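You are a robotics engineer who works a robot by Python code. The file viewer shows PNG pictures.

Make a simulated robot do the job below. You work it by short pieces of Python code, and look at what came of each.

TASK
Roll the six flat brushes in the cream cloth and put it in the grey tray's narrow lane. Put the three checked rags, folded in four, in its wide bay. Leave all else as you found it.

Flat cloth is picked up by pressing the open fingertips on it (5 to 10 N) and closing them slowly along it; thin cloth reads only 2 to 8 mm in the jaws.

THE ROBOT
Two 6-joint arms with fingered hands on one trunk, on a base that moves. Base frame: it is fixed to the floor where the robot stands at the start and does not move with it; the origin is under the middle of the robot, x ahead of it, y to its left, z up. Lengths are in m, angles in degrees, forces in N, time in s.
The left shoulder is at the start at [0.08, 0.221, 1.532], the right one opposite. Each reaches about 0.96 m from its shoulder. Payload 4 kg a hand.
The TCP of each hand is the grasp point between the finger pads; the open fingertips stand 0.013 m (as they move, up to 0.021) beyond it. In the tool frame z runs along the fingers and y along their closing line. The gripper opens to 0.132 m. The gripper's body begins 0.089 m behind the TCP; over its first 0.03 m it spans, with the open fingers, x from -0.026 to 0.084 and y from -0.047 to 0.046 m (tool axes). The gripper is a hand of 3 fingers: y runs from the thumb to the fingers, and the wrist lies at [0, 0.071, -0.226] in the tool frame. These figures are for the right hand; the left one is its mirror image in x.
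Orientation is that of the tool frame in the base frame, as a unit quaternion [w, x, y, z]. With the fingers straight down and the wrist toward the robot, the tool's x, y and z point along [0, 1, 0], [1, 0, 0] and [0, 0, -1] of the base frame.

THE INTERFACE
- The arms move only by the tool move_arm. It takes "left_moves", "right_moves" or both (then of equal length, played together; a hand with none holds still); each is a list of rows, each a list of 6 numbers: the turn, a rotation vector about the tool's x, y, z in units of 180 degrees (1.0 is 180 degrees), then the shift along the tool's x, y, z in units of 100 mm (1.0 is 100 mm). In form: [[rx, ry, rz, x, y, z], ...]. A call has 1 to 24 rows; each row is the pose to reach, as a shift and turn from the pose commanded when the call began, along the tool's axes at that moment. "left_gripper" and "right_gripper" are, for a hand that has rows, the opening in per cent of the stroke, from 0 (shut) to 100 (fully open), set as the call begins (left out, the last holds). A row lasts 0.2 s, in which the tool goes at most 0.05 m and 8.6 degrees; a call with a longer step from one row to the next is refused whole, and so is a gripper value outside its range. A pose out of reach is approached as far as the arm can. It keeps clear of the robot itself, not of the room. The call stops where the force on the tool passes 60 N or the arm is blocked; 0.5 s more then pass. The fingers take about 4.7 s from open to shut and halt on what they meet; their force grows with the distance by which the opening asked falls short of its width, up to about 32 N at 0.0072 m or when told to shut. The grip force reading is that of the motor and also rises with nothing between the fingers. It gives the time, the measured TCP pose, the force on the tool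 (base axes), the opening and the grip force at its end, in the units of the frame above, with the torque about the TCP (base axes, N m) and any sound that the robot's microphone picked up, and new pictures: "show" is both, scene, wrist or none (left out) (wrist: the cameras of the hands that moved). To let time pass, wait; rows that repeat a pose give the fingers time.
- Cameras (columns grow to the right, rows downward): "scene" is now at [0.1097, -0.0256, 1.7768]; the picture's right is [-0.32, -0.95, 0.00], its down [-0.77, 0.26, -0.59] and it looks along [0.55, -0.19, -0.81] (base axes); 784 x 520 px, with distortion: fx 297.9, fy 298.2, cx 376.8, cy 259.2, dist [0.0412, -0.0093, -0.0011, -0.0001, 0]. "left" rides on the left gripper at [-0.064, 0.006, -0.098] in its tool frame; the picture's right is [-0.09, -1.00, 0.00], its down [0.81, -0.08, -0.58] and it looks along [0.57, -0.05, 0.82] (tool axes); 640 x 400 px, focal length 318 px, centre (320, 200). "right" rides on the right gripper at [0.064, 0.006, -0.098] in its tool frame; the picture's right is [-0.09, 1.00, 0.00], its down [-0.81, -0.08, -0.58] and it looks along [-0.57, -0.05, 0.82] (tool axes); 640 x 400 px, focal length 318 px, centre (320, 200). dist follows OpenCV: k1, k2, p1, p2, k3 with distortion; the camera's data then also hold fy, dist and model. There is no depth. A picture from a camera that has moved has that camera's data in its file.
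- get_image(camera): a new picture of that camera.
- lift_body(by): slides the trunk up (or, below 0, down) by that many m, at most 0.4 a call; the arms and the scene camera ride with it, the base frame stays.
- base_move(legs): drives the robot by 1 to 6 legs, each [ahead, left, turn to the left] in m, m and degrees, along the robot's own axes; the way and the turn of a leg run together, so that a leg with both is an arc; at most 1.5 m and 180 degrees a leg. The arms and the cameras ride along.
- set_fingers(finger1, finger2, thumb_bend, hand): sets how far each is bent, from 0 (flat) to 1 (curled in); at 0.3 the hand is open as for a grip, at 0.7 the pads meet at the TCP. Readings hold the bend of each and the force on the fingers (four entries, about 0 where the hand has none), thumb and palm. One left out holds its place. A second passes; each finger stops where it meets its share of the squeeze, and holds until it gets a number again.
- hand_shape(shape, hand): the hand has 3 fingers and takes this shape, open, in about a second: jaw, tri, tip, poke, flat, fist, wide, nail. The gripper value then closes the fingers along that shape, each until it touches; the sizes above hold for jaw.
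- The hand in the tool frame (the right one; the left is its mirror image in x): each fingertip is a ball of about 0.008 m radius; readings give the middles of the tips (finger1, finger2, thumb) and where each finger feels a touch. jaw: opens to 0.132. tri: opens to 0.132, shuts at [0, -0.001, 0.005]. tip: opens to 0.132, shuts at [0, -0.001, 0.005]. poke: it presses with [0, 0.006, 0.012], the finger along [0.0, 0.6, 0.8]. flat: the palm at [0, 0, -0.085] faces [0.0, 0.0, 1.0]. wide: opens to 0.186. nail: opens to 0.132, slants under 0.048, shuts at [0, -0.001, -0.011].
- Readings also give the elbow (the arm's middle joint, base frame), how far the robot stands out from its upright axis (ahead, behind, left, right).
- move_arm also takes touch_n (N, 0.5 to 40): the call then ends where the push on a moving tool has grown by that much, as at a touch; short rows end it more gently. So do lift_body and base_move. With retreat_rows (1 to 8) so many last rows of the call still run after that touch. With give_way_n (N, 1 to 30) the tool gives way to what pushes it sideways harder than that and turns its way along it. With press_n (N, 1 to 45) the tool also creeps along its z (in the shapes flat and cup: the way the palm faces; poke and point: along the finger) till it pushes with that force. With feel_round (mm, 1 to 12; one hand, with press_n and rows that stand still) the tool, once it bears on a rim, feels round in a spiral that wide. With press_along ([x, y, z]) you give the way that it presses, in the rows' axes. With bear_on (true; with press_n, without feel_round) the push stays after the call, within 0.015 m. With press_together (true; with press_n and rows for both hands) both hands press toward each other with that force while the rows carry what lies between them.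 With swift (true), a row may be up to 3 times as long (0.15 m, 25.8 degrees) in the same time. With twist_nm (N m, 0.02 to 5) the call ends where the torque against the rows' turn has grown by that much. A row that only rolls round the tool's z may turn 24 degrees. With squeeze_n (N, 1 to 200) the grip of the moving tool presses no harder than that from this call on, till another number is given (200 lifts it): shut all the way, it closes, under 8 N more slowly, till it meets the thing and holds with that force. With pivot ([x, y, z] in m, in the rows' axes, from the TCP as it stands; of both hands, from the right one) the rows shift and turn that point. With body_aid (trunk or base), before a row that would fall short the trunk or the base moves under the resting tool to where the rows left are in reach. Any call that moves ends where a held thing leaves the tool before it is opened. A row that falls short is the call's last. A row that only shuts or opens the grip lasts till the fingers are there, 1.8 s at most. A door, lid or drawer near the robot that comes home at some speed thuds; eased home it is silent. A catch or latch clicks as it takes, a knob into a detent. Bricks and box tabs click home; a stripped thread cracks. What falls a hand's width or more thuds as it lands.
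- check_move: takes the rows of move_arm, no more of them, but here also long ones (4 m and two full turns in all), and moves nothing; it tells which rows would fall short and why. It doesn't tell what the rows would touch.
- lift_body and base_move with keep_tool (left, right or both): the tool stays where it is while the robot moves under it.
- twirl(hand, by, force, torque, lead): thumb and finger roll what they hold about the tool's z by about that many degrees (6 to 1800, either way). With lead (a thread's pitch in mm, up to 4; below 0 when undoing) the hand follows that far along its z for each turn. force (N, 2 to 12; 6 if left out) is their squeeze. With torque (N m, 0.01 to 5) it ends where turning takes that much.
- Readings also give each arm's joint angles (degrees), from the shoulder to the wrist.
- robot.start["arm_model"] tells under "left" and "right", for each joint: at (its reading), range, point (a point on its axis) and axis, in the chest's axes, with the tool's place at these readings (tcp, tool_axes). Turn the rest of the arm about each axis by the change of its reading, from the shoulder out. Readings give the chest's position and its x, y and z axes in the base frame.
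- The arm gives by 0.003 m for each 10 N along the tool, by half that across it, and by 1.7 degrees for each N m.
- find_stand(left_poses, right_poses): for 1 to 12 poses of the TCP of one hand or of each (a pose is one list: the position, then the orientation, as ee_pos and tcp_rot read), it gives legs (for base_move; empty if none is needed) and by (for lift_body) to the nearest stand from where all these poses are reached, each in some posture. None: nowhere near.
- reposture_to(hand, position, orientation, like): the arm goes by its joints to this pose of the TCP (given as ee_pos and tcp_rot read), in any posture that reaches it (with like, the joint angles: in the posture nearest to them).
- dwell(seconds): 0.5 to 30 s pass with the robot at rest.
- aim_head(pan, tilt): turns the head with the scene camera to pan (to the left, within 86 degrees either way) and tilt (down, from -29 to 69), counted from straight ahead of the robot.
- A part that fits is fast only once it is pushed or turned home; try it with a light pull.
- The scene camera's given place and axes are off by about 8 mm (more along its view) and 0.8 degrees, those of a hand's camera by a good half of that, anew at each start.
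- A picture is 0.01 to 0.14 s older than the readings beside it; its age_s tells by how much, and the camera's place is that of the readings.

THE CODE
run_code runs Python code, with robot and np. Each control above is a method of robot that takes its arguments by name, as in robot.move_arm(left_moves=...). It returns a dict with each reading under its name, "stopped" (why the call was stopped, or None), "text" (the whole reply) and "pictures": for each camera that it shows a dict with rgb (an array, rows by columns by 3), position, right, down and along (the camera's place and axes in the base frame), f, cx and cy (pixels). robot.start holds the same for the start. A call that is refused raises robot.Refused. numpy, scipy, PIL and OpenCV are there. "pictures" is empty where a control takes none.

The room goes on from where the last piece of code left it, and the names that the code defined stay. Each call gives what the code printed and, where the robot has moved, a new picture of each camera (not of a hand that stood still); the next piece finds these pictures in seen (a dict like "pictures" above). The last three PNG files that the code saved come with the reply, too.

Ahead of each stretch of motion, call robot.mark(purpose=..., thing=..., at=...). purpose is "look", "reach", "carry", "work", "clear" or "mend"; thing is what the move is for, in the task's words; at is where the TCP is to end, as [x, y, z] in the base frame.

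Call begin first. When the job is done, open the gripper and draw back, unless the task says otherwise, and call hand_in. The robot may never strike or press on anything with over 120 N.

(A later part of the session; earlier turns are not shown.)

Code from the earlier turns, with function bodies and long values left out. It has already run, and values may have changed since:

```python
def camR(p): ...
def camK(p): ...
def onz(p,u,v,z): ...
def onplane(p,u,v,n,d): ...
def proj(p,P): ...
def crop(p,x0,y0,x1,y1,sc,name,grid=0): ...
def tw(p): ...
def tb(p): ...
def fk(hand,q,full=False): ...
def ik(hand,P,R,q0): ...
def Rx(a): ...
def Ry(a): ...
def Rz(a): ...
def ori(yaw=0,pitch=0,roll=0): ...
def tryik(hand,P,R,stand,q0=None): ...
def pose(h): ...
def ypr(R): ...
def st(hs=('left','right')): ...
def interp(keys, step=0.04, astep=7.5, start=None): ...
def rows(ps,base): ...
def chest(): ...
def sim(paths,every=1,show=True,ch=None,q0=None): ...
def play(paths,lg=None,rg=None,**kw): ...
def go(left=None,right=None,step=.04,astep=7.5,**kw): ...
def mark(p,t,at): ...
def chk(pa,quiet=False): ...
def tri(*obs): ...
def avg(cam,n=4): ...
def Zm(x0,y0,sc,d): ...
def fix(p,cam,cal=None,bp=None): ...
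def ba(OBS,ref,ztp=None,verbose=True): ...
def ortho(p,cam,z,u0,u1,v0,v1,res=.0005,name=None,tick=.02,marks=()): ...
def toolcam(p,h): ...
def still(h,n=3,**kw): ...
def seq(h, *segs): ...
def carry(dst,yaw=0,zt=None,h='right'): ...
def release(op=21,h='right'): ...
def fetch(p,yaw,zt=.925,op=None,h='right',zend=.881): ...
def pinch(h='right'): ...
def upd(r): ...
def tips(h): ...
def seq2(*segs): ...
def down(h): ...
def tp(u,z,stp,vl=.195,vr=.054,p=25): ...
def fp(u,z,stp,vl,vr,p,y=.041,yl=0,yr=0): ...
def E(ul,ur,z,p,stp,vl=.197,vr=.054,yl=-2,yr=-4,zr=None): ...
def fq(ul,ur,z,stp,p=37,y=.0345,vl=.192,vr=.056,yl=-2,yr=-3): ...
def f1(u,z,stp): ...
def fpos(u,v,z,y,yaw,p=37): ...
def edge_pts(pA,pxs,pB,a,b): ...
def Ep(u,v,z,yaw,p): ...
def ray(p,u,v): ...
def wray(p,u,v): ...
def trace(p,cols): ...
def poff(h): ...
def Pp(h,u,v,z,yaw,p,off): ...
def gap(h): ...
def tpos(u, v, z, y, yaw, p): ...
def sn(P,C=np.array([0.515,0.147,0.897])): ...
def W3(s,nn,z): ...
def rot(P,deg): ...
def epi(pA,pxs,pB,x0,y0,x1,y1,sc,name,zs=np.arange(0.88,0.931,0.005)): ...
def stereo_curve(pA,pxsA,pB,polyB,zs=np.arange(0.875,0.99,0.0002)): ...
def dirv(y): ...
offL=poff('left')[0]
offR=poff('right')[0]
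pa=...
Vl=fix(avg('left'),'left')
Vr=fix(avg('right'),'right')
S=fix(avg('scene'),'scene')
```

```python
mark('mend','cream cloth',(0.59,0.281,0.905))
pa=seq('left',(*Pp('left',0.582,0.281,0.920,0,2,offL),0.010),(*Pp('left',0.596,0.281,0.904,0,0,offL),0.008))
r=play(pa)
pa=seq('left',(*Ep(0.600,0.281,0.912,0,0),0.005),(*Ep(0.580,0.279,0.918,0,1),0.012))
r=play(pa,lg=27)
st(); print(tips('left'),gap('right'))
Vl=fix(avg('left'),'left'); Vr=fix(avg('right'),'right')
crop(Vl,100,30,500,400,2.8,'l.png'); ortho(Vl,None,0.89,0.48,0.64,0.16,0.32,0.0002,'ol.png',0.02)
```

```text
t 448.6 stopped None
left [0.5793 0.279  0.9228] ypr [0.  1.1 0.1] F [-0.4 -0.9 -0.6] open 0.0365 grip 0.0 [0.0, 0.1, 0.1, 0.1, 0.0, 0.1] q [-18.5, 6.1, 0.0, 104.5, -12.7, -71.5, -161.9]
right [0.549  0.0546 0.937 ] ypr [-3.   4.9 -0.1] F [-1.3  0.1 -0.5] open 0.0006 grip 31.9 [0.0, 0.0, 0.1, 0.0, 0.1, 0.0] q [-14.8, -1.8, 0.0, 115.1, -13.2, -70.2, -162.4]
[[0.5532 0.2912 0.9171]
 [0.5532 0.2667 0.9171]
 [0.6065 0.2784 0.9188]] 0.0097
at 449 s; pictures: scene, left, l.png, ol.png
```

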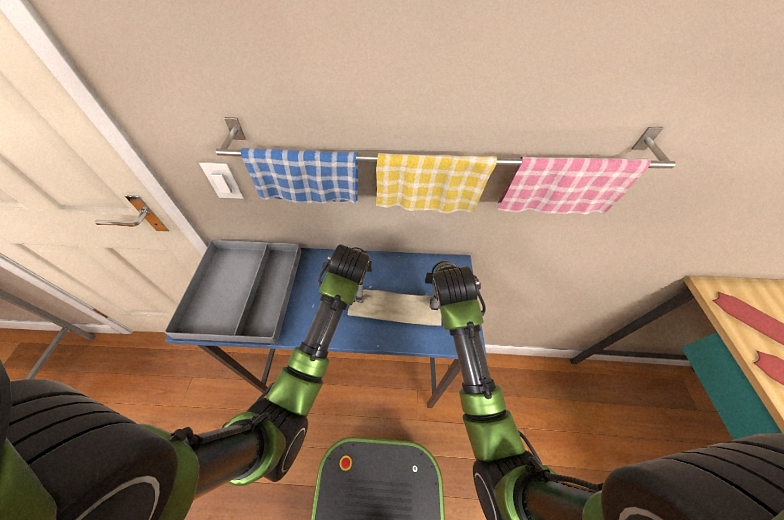

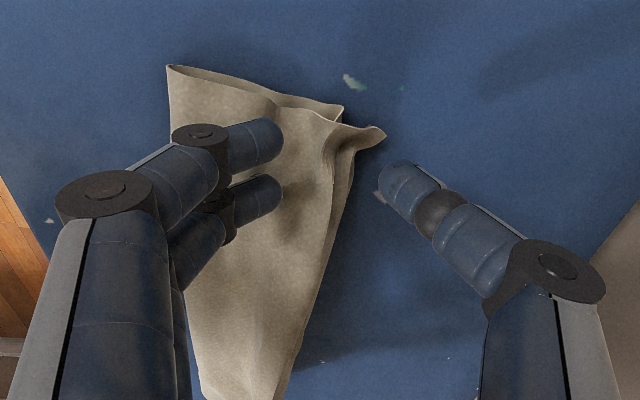

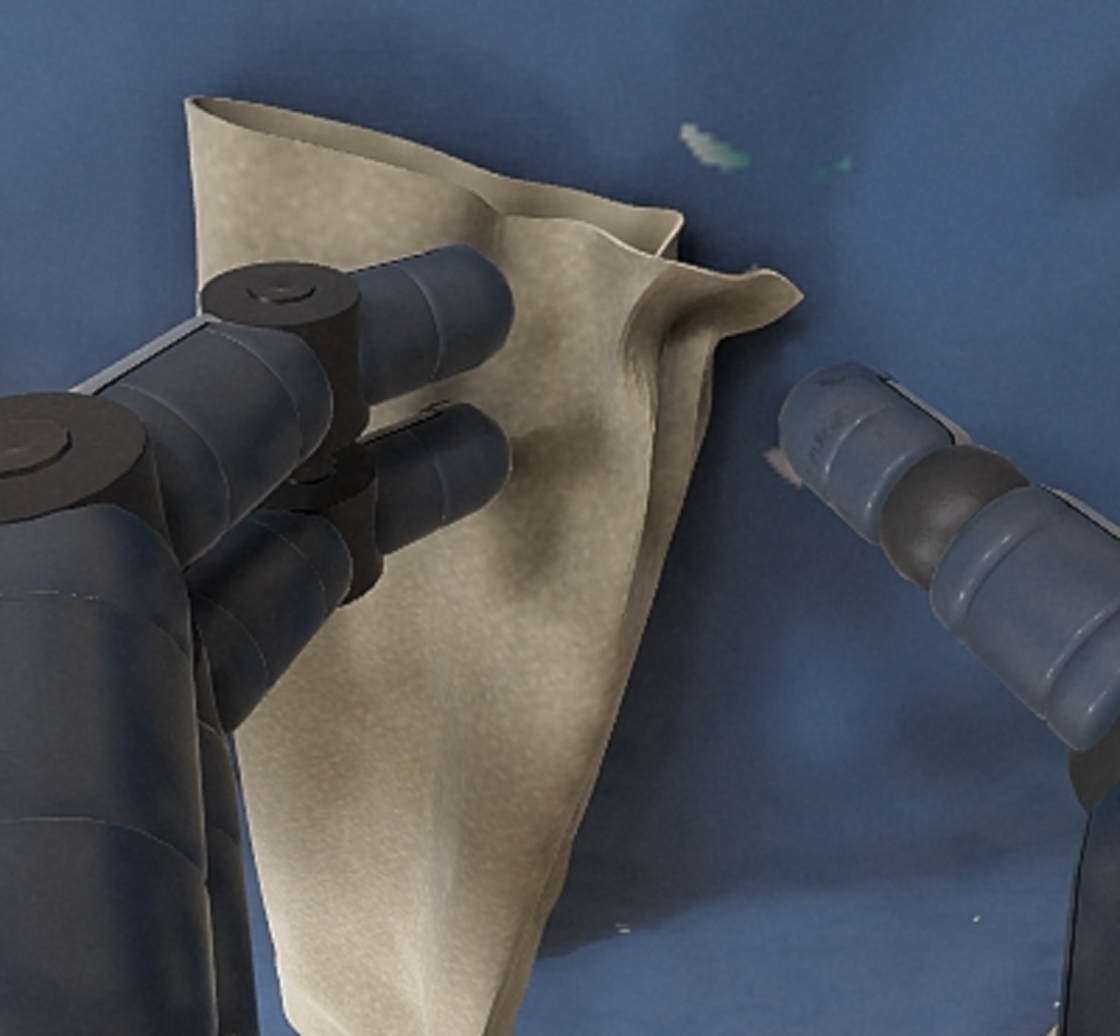

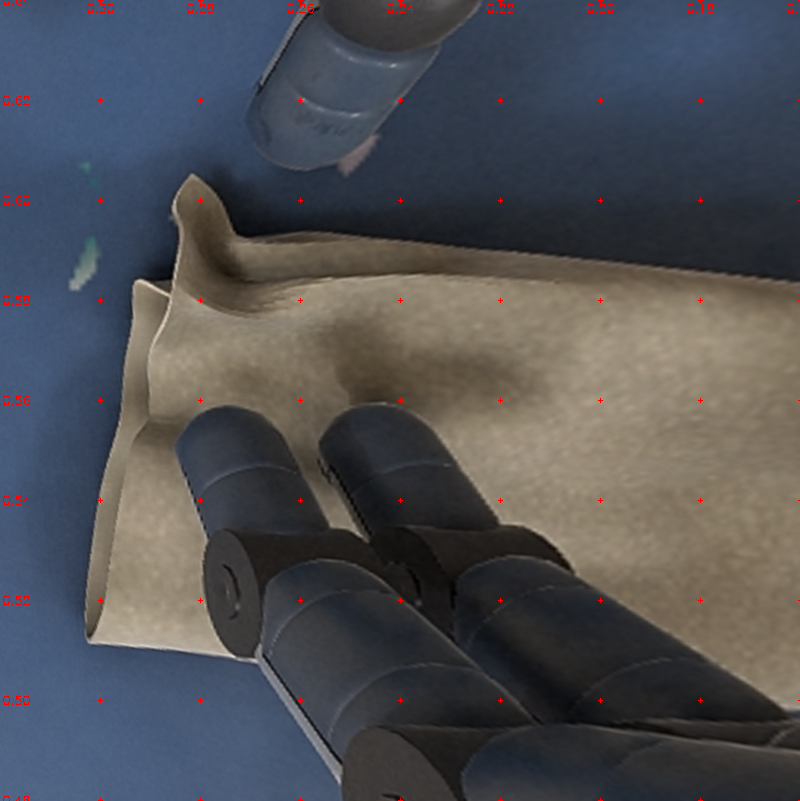

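```python
mark('mend','cream cloth',(0.574,0.277,0.897))
pa=seq('left',(*Ep(0.583,0.277,0.903,0,0),0.010),(*Ep(0.583,0.277,0.8925,0,-1.5),0.005))
r=play(pa)
st(['left']); print(tips('left'))
Vl=fix(avg('left'),'left'); crop(Vl,100,30,500,400,2.8,'l0.png')
```

```text
t 450.4 stopped None
left [0.5836 0.277  0.8976] ypr [ 0.  -1.5 -0.1] F [-0.7 -0.2  0.7] open 0.0365 grip 0.1 [0.0, 0.0, 0.0, 0.0, 0.0, 0.1] q [-18.1, 7.4, 0.0, 99.2, -11.8, -69.7, -161.6]
[[0.5572 0.2892 0.8931]
 [0.5588 0.2652 0.893 ]
 [0.6106 0.2764 0.8924]]
at 450 s; pictures: scene, left, l0.png
```

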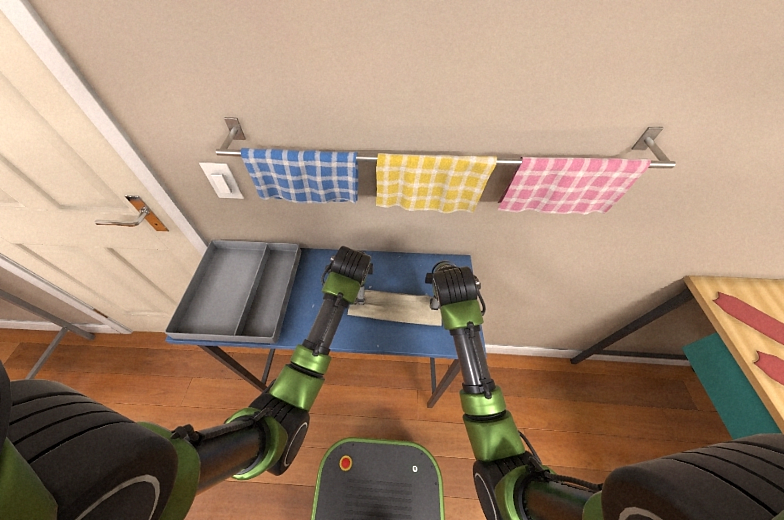

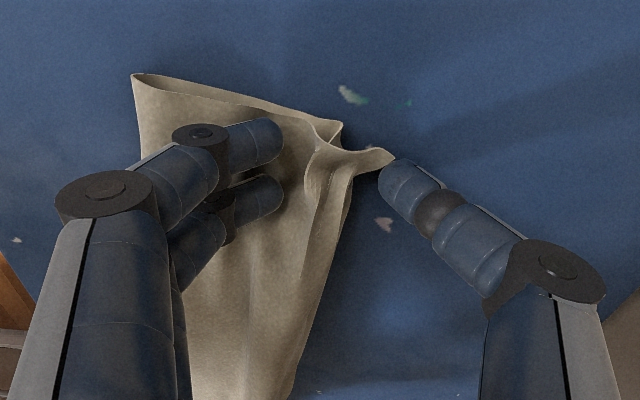

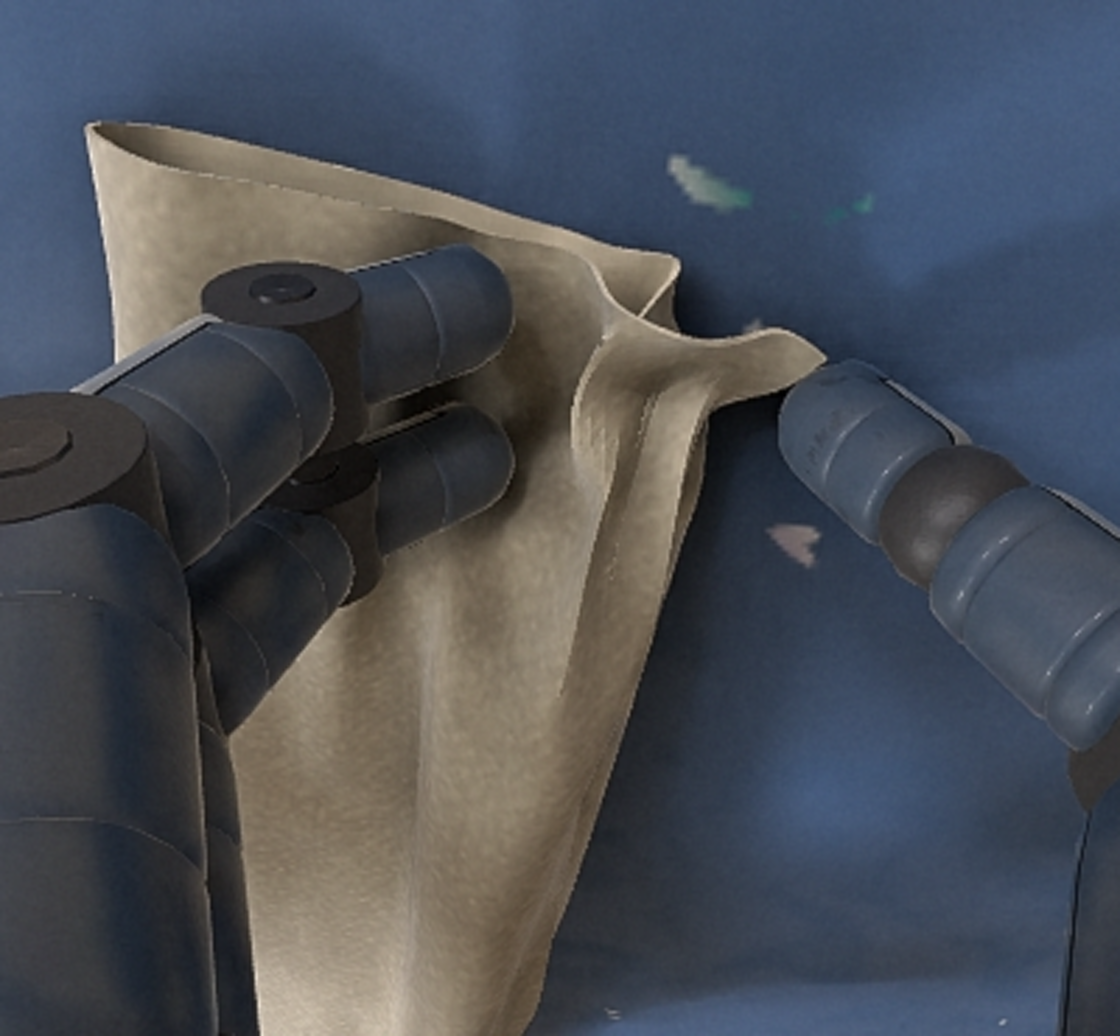

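```python
pa=seq('left',(*Ep(0.570,0.277,0.8912,0,-2),0.002))
print(len(pa['left']))
r=play(pa,lg=0,squeeze_n=200)
r=upd(robot.move_arm(left_moves=[[0]*6]*2,left_gripper=0))
st(['left']); print(tips('left'),gap('left'))
Vl=fix(avg('left'),'left'); crop(Vl,100,30,500,400,2.8,'l0.png')
```

```text
7
t 452.9 stopped None
left [0.5707 0.2767 0.897 ] ypr [ 0.  -1.9 -0.1] F [ 0.6 -1.1  2.9] open 0.0 grip 31.6 [0.0, 0.1, 0.0, 0.0, 0.1, 0.0] q [-18.6, 5.9, 0.0, 101.0, -11.9, -70.6, -161.2]
[[0.5656 0.2886 0.891 ]
 [0.5656 0.2647 0.8917]
 [0.5765 0.2764 0.8917]] 0.0109
at 453 s; pictures: scene, left, l0.png
```

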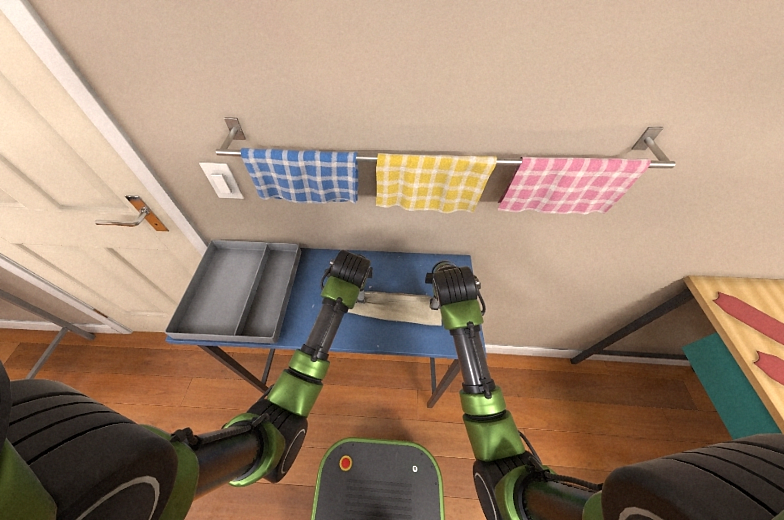

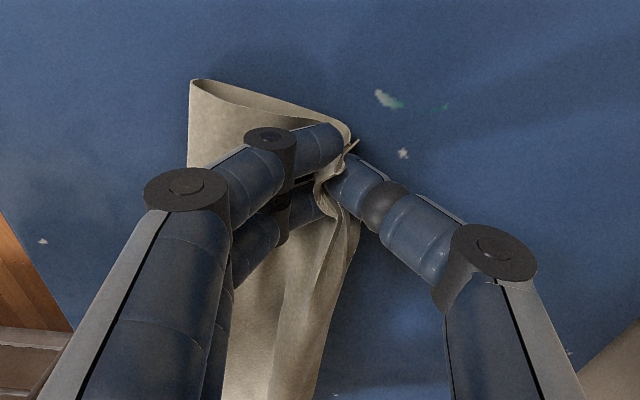

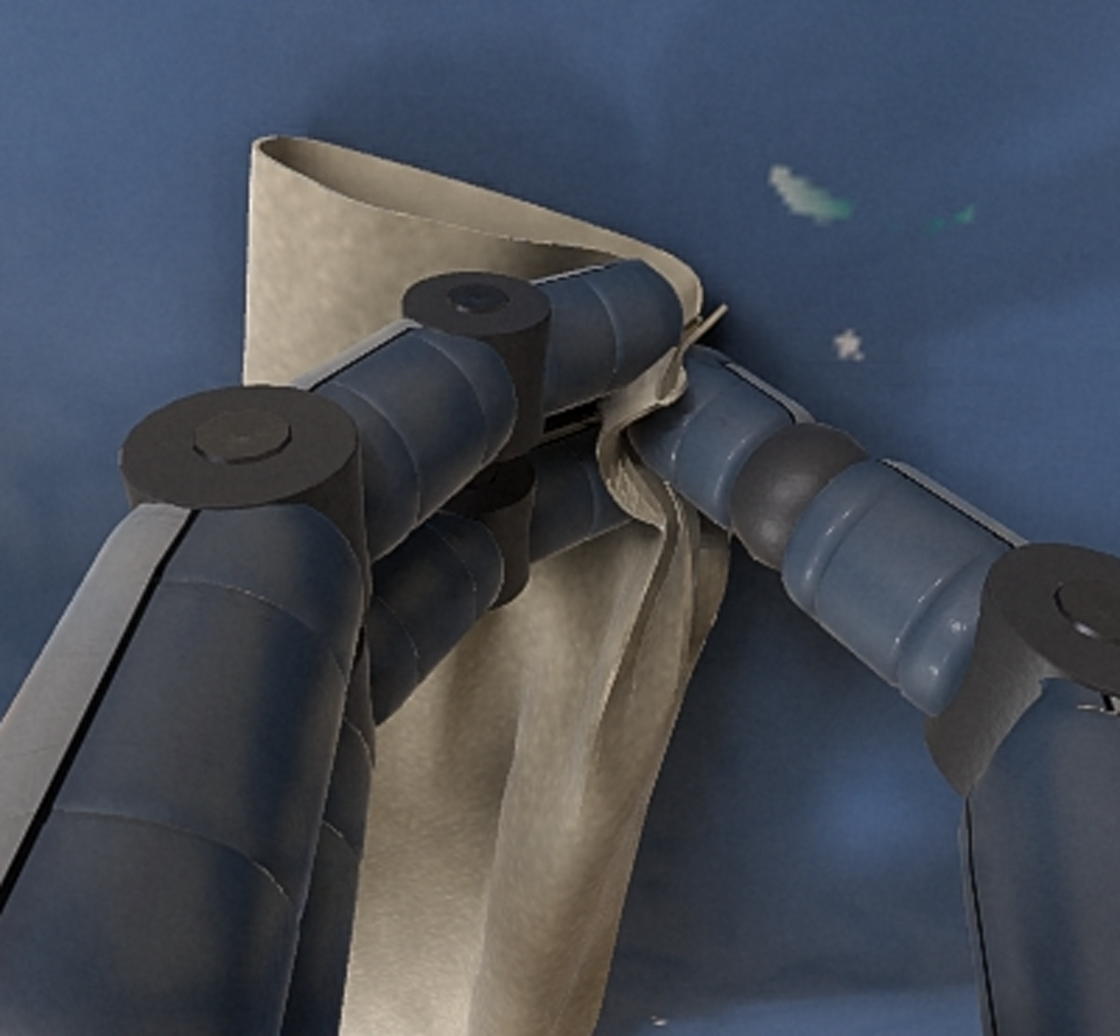

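```python
offL=poff('left')[0]; offR=poff('right')[0]
mark('work','cream cloth',(0.535,0.279,0.937))
pa=seq2((Pp('left',0.568,0.278,0.910,0,0,offL),Pp('right',0.548,0.054,0.933,-3,5,offR),0.006),
        (Pp('left',0.555,0.279,0.927,0,5,offL),Pp('right',0.543,0.054,0.936,-3,7,offR),0.006),
        (Pp('left',0.535,0.280,0.935,0,12,offL),Pp('right',0.524,0.054,0.940,-3,12,offR),0.006))
r=play(pa)
st(); print(gap('left'),gap('right'))
Vl=fix(avg('left'),'left'); Vr=fix(avg('right'),'right'); S=fix(avg('scene'),'scene')
crop(Vl,100,30,500,400,2.8,'l.png'); crop(Vr,140,60,540,400,2.8,'r.png'); ortho(S,None,0.895,0.44,0.68,0.0,0.32,0.0003,'os.png',0.02)
```

```text
t 455.9 stopped None
left [0.533  0.2802 0.9393] ypr [ 0.2 11.7 -0.1] F [ 1.1 -0.9 -0.6] open 0.0 grip 32.1 [0.0, 0.0, 0.0, 0.0, 0.0, 0.1] q [-23.0, -6.2, 0.0, 117.9, -20.0, -63.7, -156.0]
right [0.524  0.0547 0.9424] ypr [-3.1 12.   0.4] F [-2.2 -0.4 -0.5] open 0.0006 grip 32.0 [0.0, 0.0, 0.0, 0.0, 0.1, 0.1] q [-17.1, -9.6, 0.0, 121.7, -17.3, -62.7, -158.4]
0.0106 0.0097
at 456 s; pictures: scene, right, left, l.png, r.png, os.png
```

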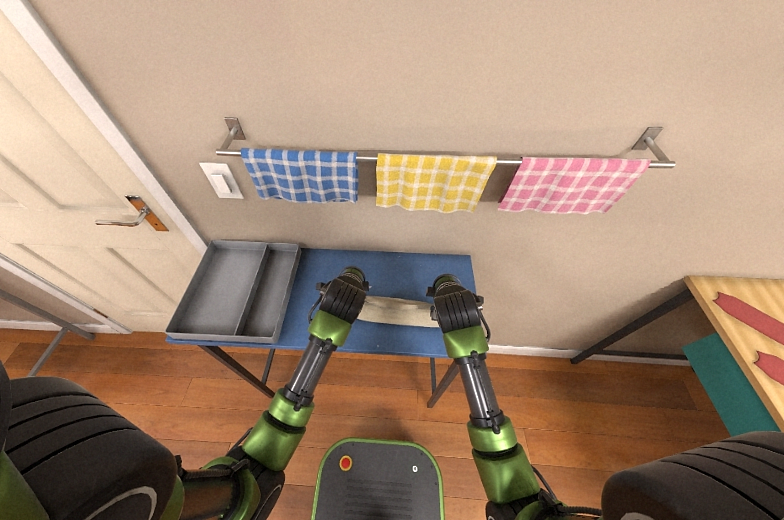

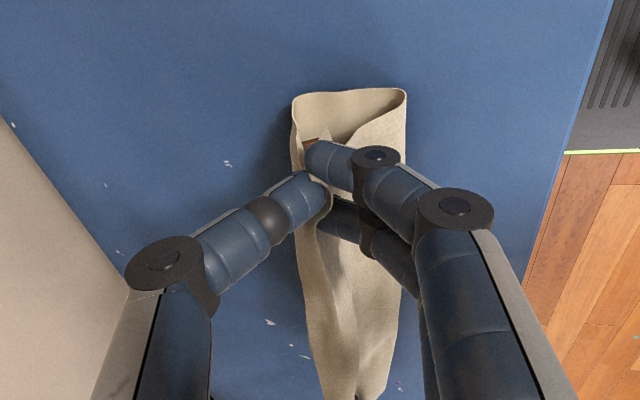

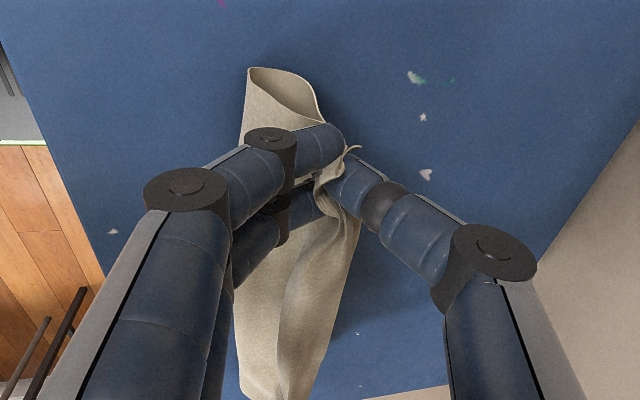

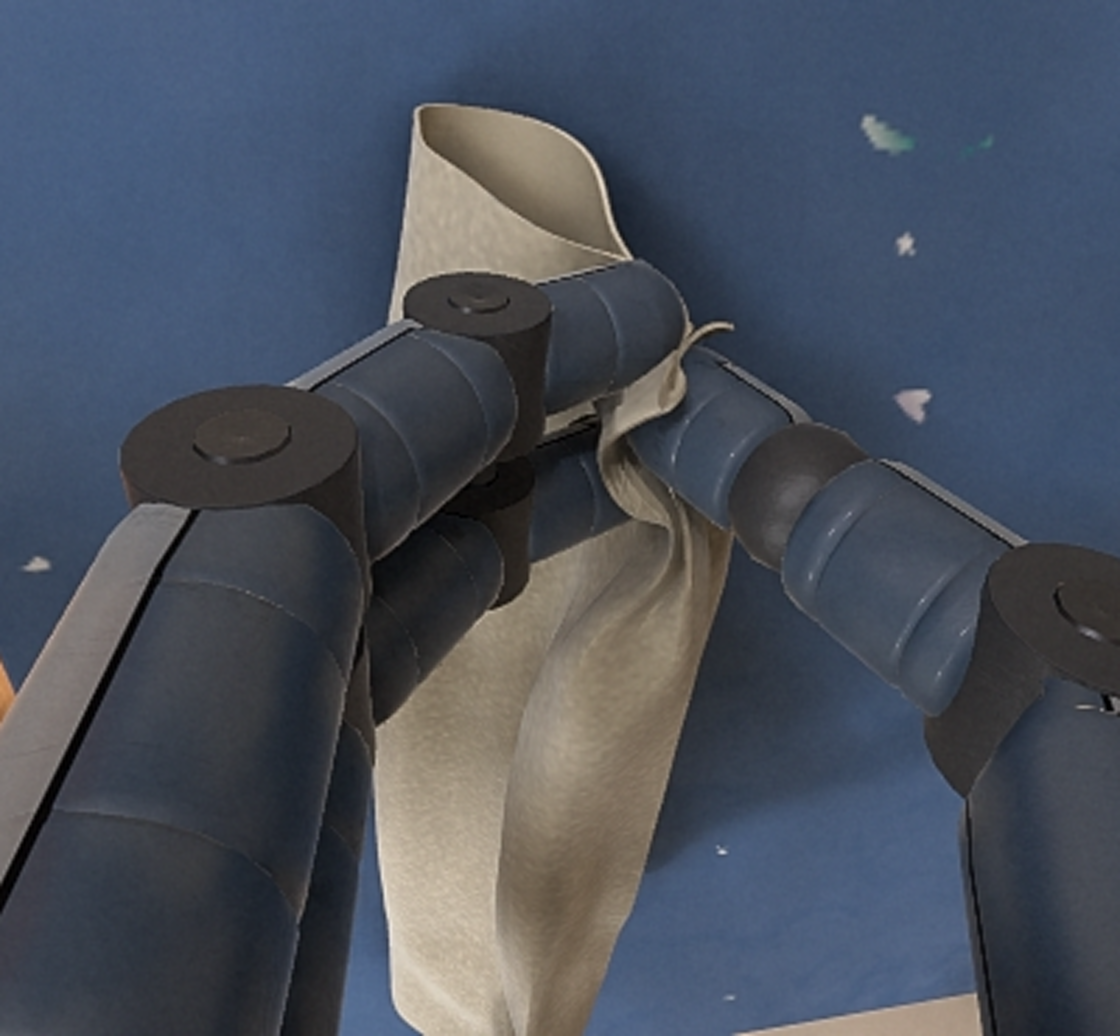

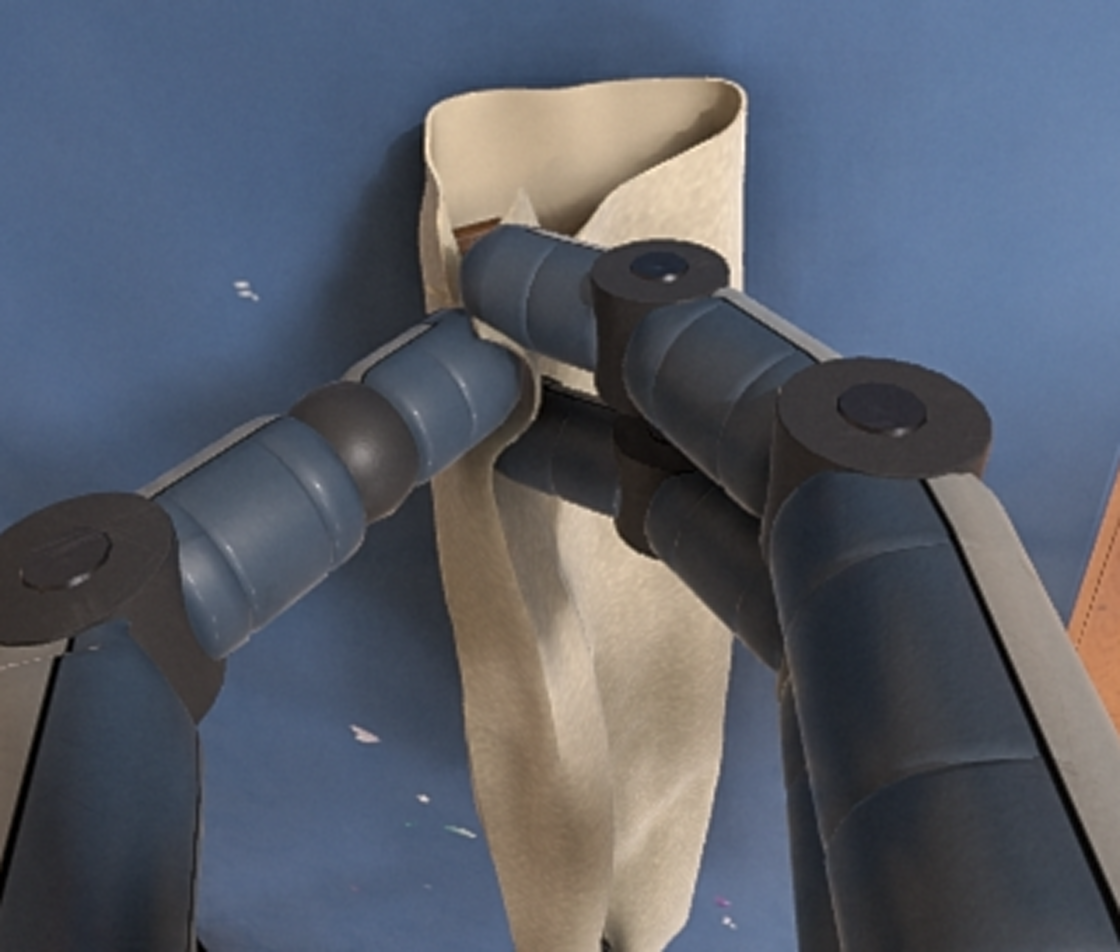

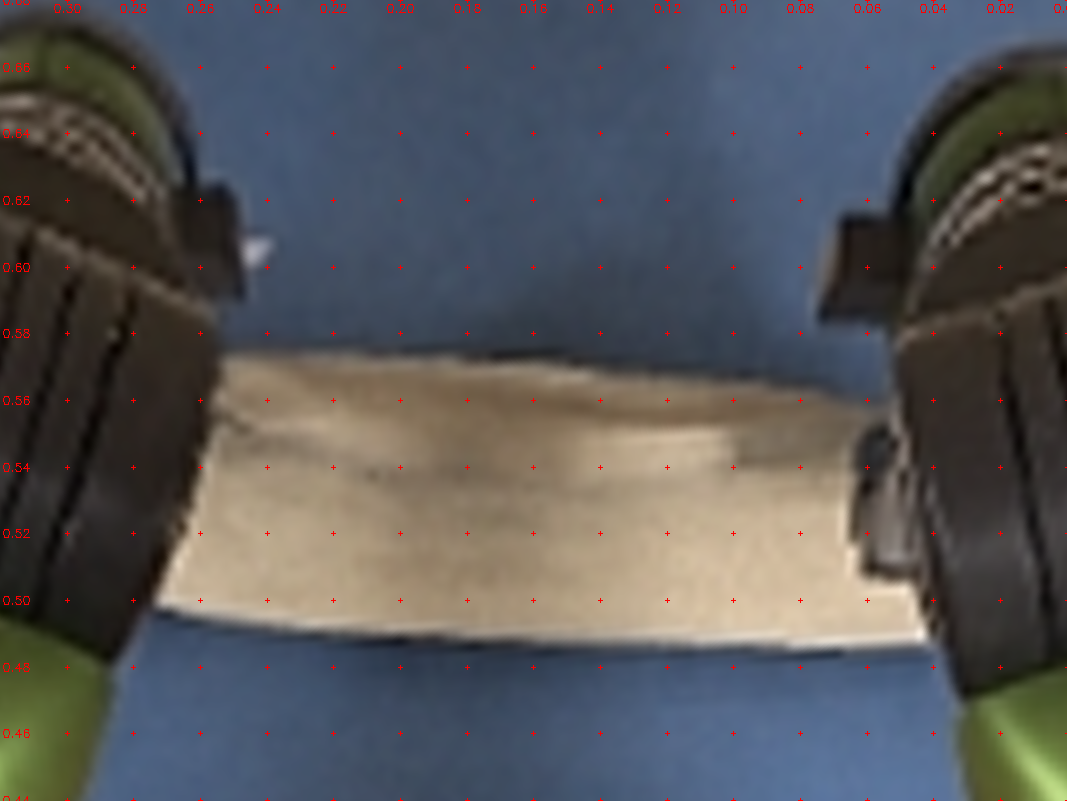

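```python
mark('work','cream cloth',(0.51,0.28,0.942))
pa=seq2((Pp('left',0.522,0.280,0.941,0,2,offL),Pp('right',0.511,0.054,0.947,-3,2,offR),0.006),
        (Pp('left',0.506,0.280,0.939,0,-7,offL),Pp('right',0.495,0.054,0.944,-3,-7,offR),0.006))
chk(pa)
r=play(pa)
st(); print(gap('left'),gap('right'))
Vl=fix(avg('left'),'left'); Vr=fix(avg('right'),'right'); S=fix(avg('scene'),'scene')
crop(Vl,100,0,500,400,2.8,'l.png'); crop(Vr,140,0,540,400,2.8,'r.png'); ortho(S,None,0.895,0.42,0.66,0.0,0.32,0.0003,'os.png',0.02)
```

```text
every row is in reach
left fingertips at the last pose, as now bent (base frame): [[0.571, 0.107, 0.939], [0.562, 0.084, 0.94], [0.576, 0.092, 0.94]]
right fingertips at the last pose, as now bent (base frame): [[0.475, -0.126, 0.941], [0.484, -0.103, 0.944], [0.488, -0.118, 0.943]]
t 457.8 stopped None
left [0.506  0.2802 0.945 ] ypr [-0.4 -6.8  0.3] F [ 0.4 -0.4 -0.1] open 0.0 grip 31.8 [0.1, 0.1, 0.0, 0.0, 0.0, 0.0] q [-20.5, 1.6, 0.0, 115.2, -11.1, -85.3, -162.2]
right [0.4947 0.0537 0.9462] ypr [-2.7 -7.1 -0.3] F [ 1.  -0.2 -0.5] open 0.0006 grip 31.6 [0.0, 0.0, 0.1, 0.0, 0.1, 0.0] q [-15.1, -1.6, 0.0, 119.0, -10.3, -85.9, -164.4]
0.0106 0.0097
at 458 s; pictures: scene, right, left, l.png, r.png, os.png
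```

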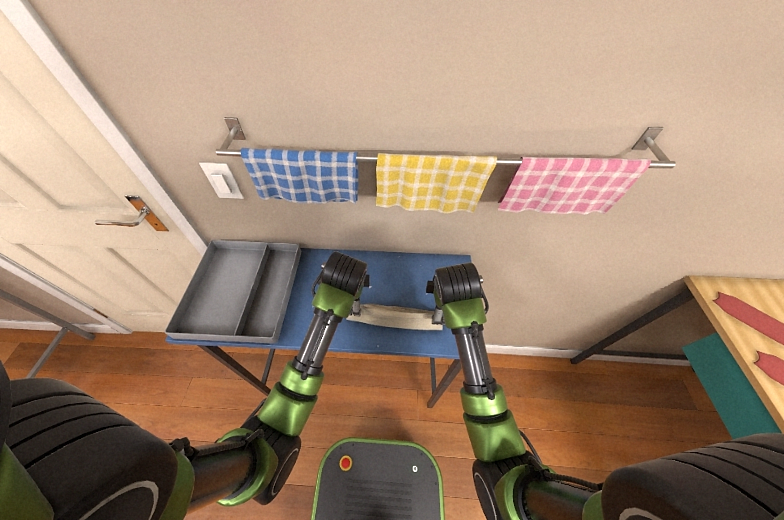

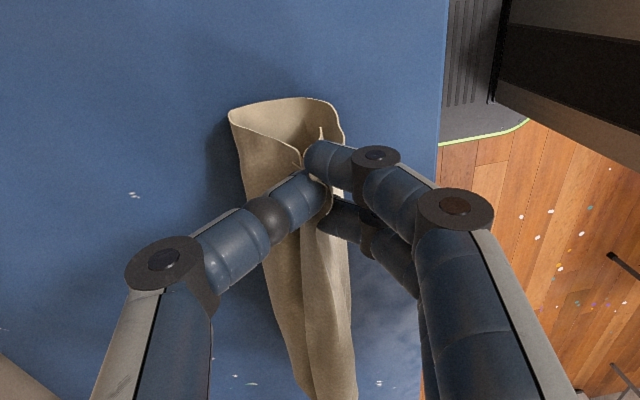

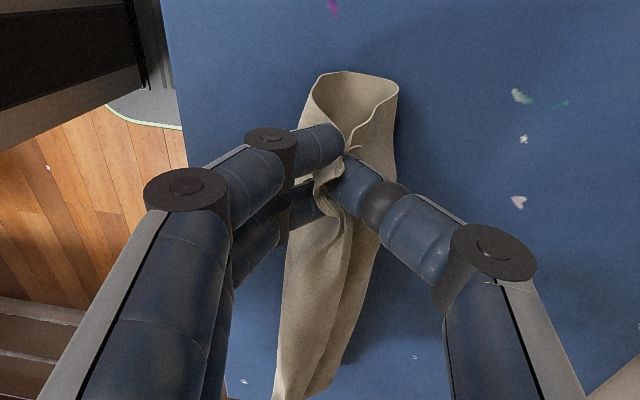

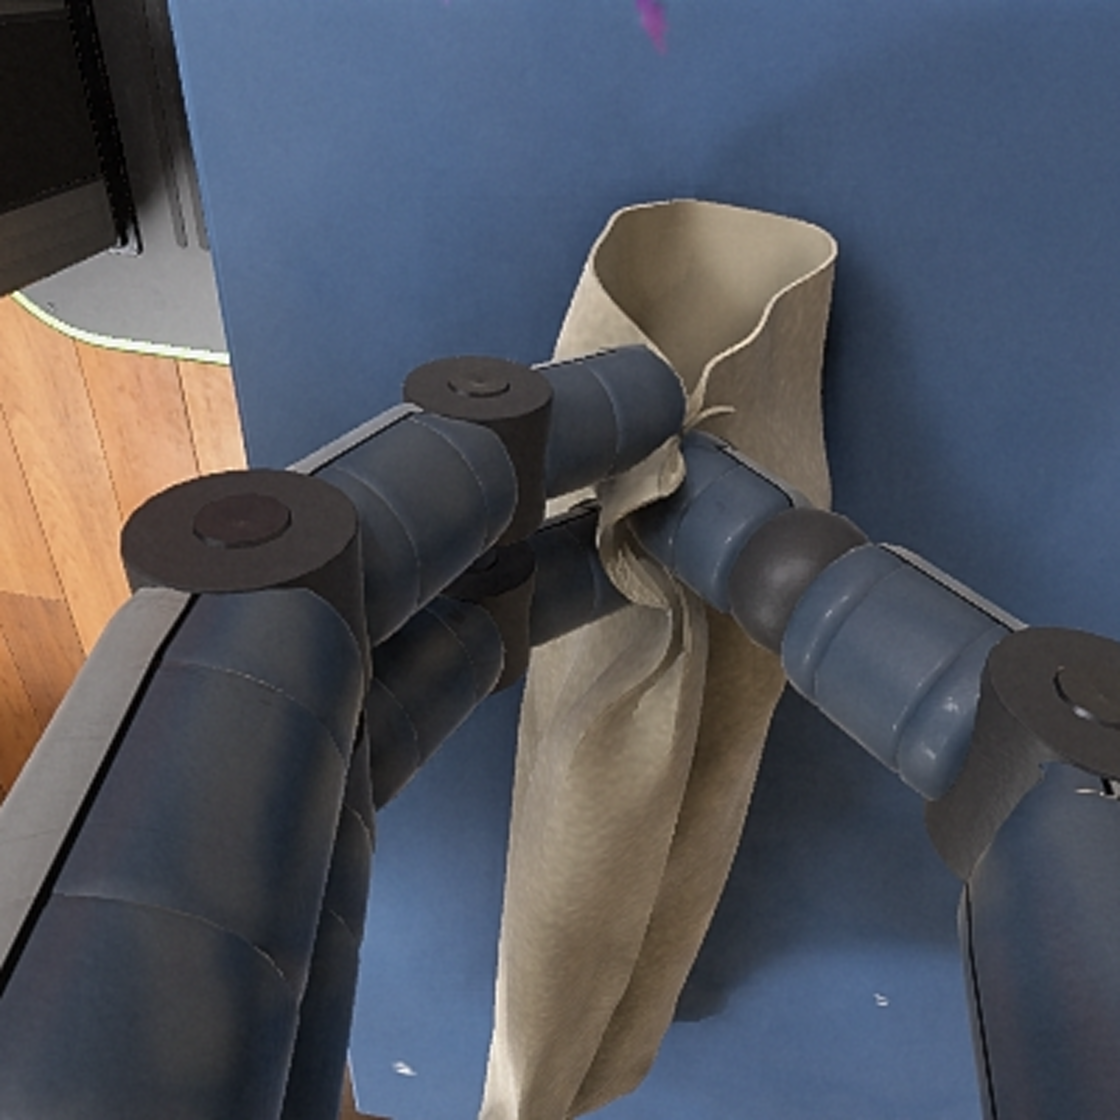

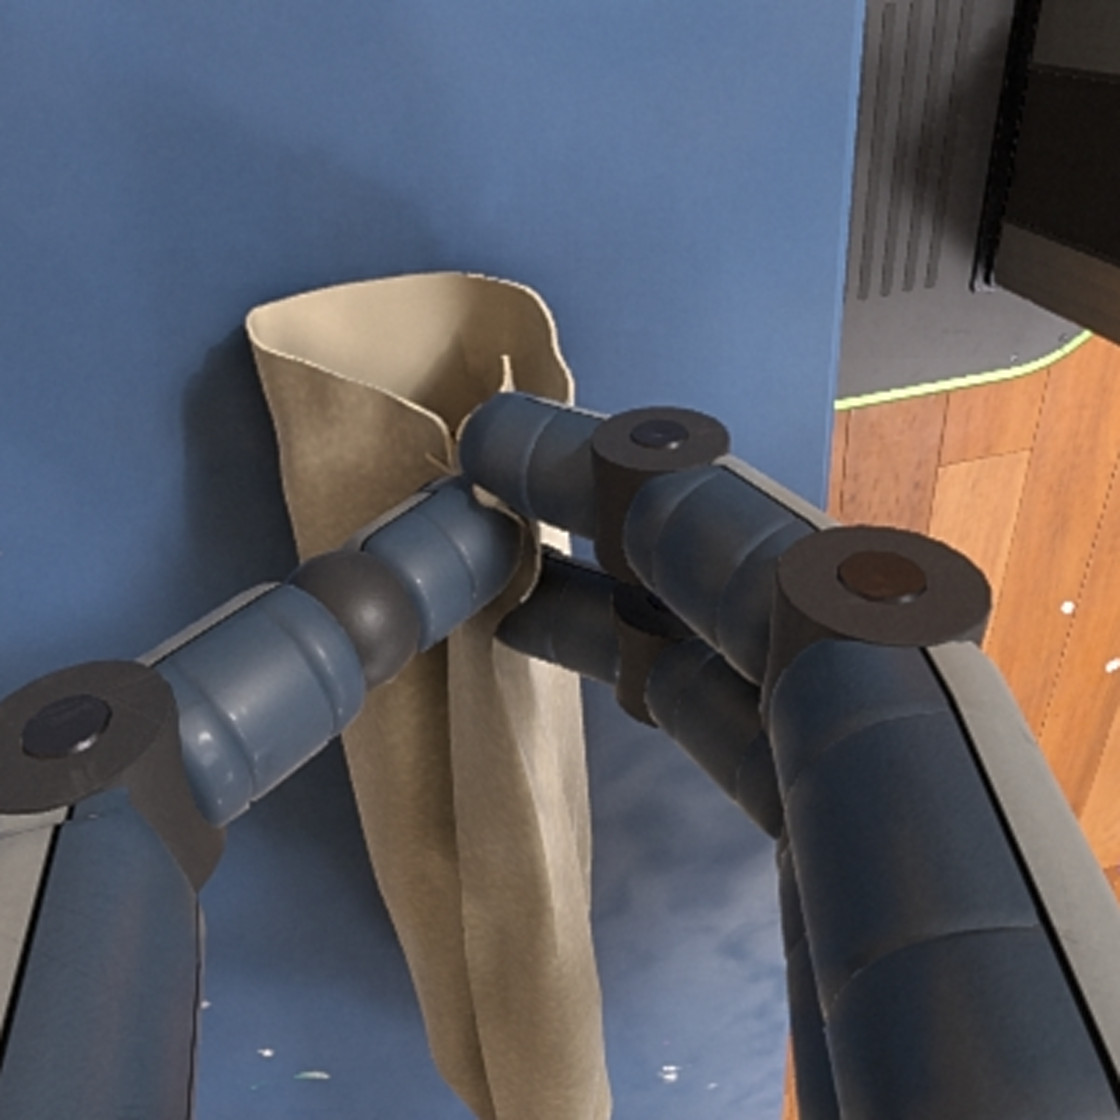

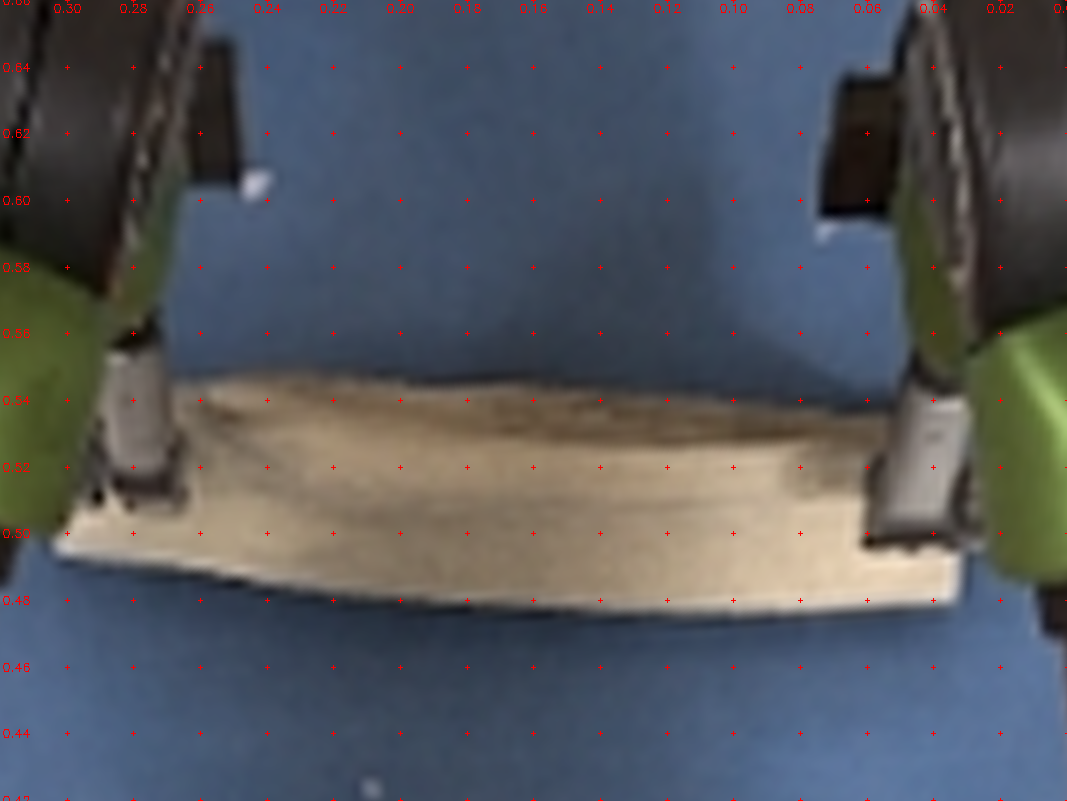

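```python
Vl52,Vr52,S52=Vl,Vr,S
mark('work','cream cloth',(0.52,0.28,0.92))
pa=seq('left',(*Pp('left',0.514,0.280,0.928,0,-7,offL),0.006),(*Pp('left',0.521,0.280,0.916,0,-5,offL),0.006))
r=play(pa)
mark('reach','rolled cloth with the brushes',(0.51,0.167,0.965))
pa=seq('left',(*Ep(0.521,0.280,0.918,0,-4),0.002),(*Ep(0.521,0.279,0.935,0,-2),0.012),(*Ep(0.517,0.25,0.962,-1,0),0.025),(*Ep(0.510,0.172,0.965,-2,0),0.035))
chk(pa)
r=play(pa,lg=25)
st(); print(gap('left'),gap('right'))
Vl=fix(avg('left'),'left'); Vr=fix(avg('right'),'right'); S=fix(avg('scene'),'scene')
crop(Vl,100,0,500,400,2.8,'l.png'); crop(Vr,140,0,540,400,2.8,'r.png'); ortho(S,None,0.895,0.42,0.66,0.0,0.32,0.0003,'os.png',0.02)
```

```text
every row is in reach
left fingertips at the last pose, as now bent (base frame): [[0.539, 0.003, 0.965], [0.53, -0.019, 0.966], [0.544, -0.012, 0.967]]
t 462.3 stopped None
left [0.5099 0.1718 0.9705] ypr [-2.1 -0.1 -0.1] F [-0.2 -0.4  0.1] open 0.0346 grip 0.1 [0.1, 0.0, 0.0, 0.0, 0.0, 0.0] q [-35.9, 6.9, 0.0, 112.2, -20.9, -84.5, -150.8]
right [0.4945 0.0531 0.9461] ypr [-2.7 -7.1 -0.3] F [ 0.9 -0.  -0.5] open 0.0006 grip 31.6 [0.0, 0.0, 0.1, 0.1, 0.0, 0.0] q [-15.1, -1.6, 0.0, 119.0, -10.3, -85.9, -164.4]
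0.0498 0.0097
at 462 s; pictures: scene, left, l.png, r.png, os.png
```

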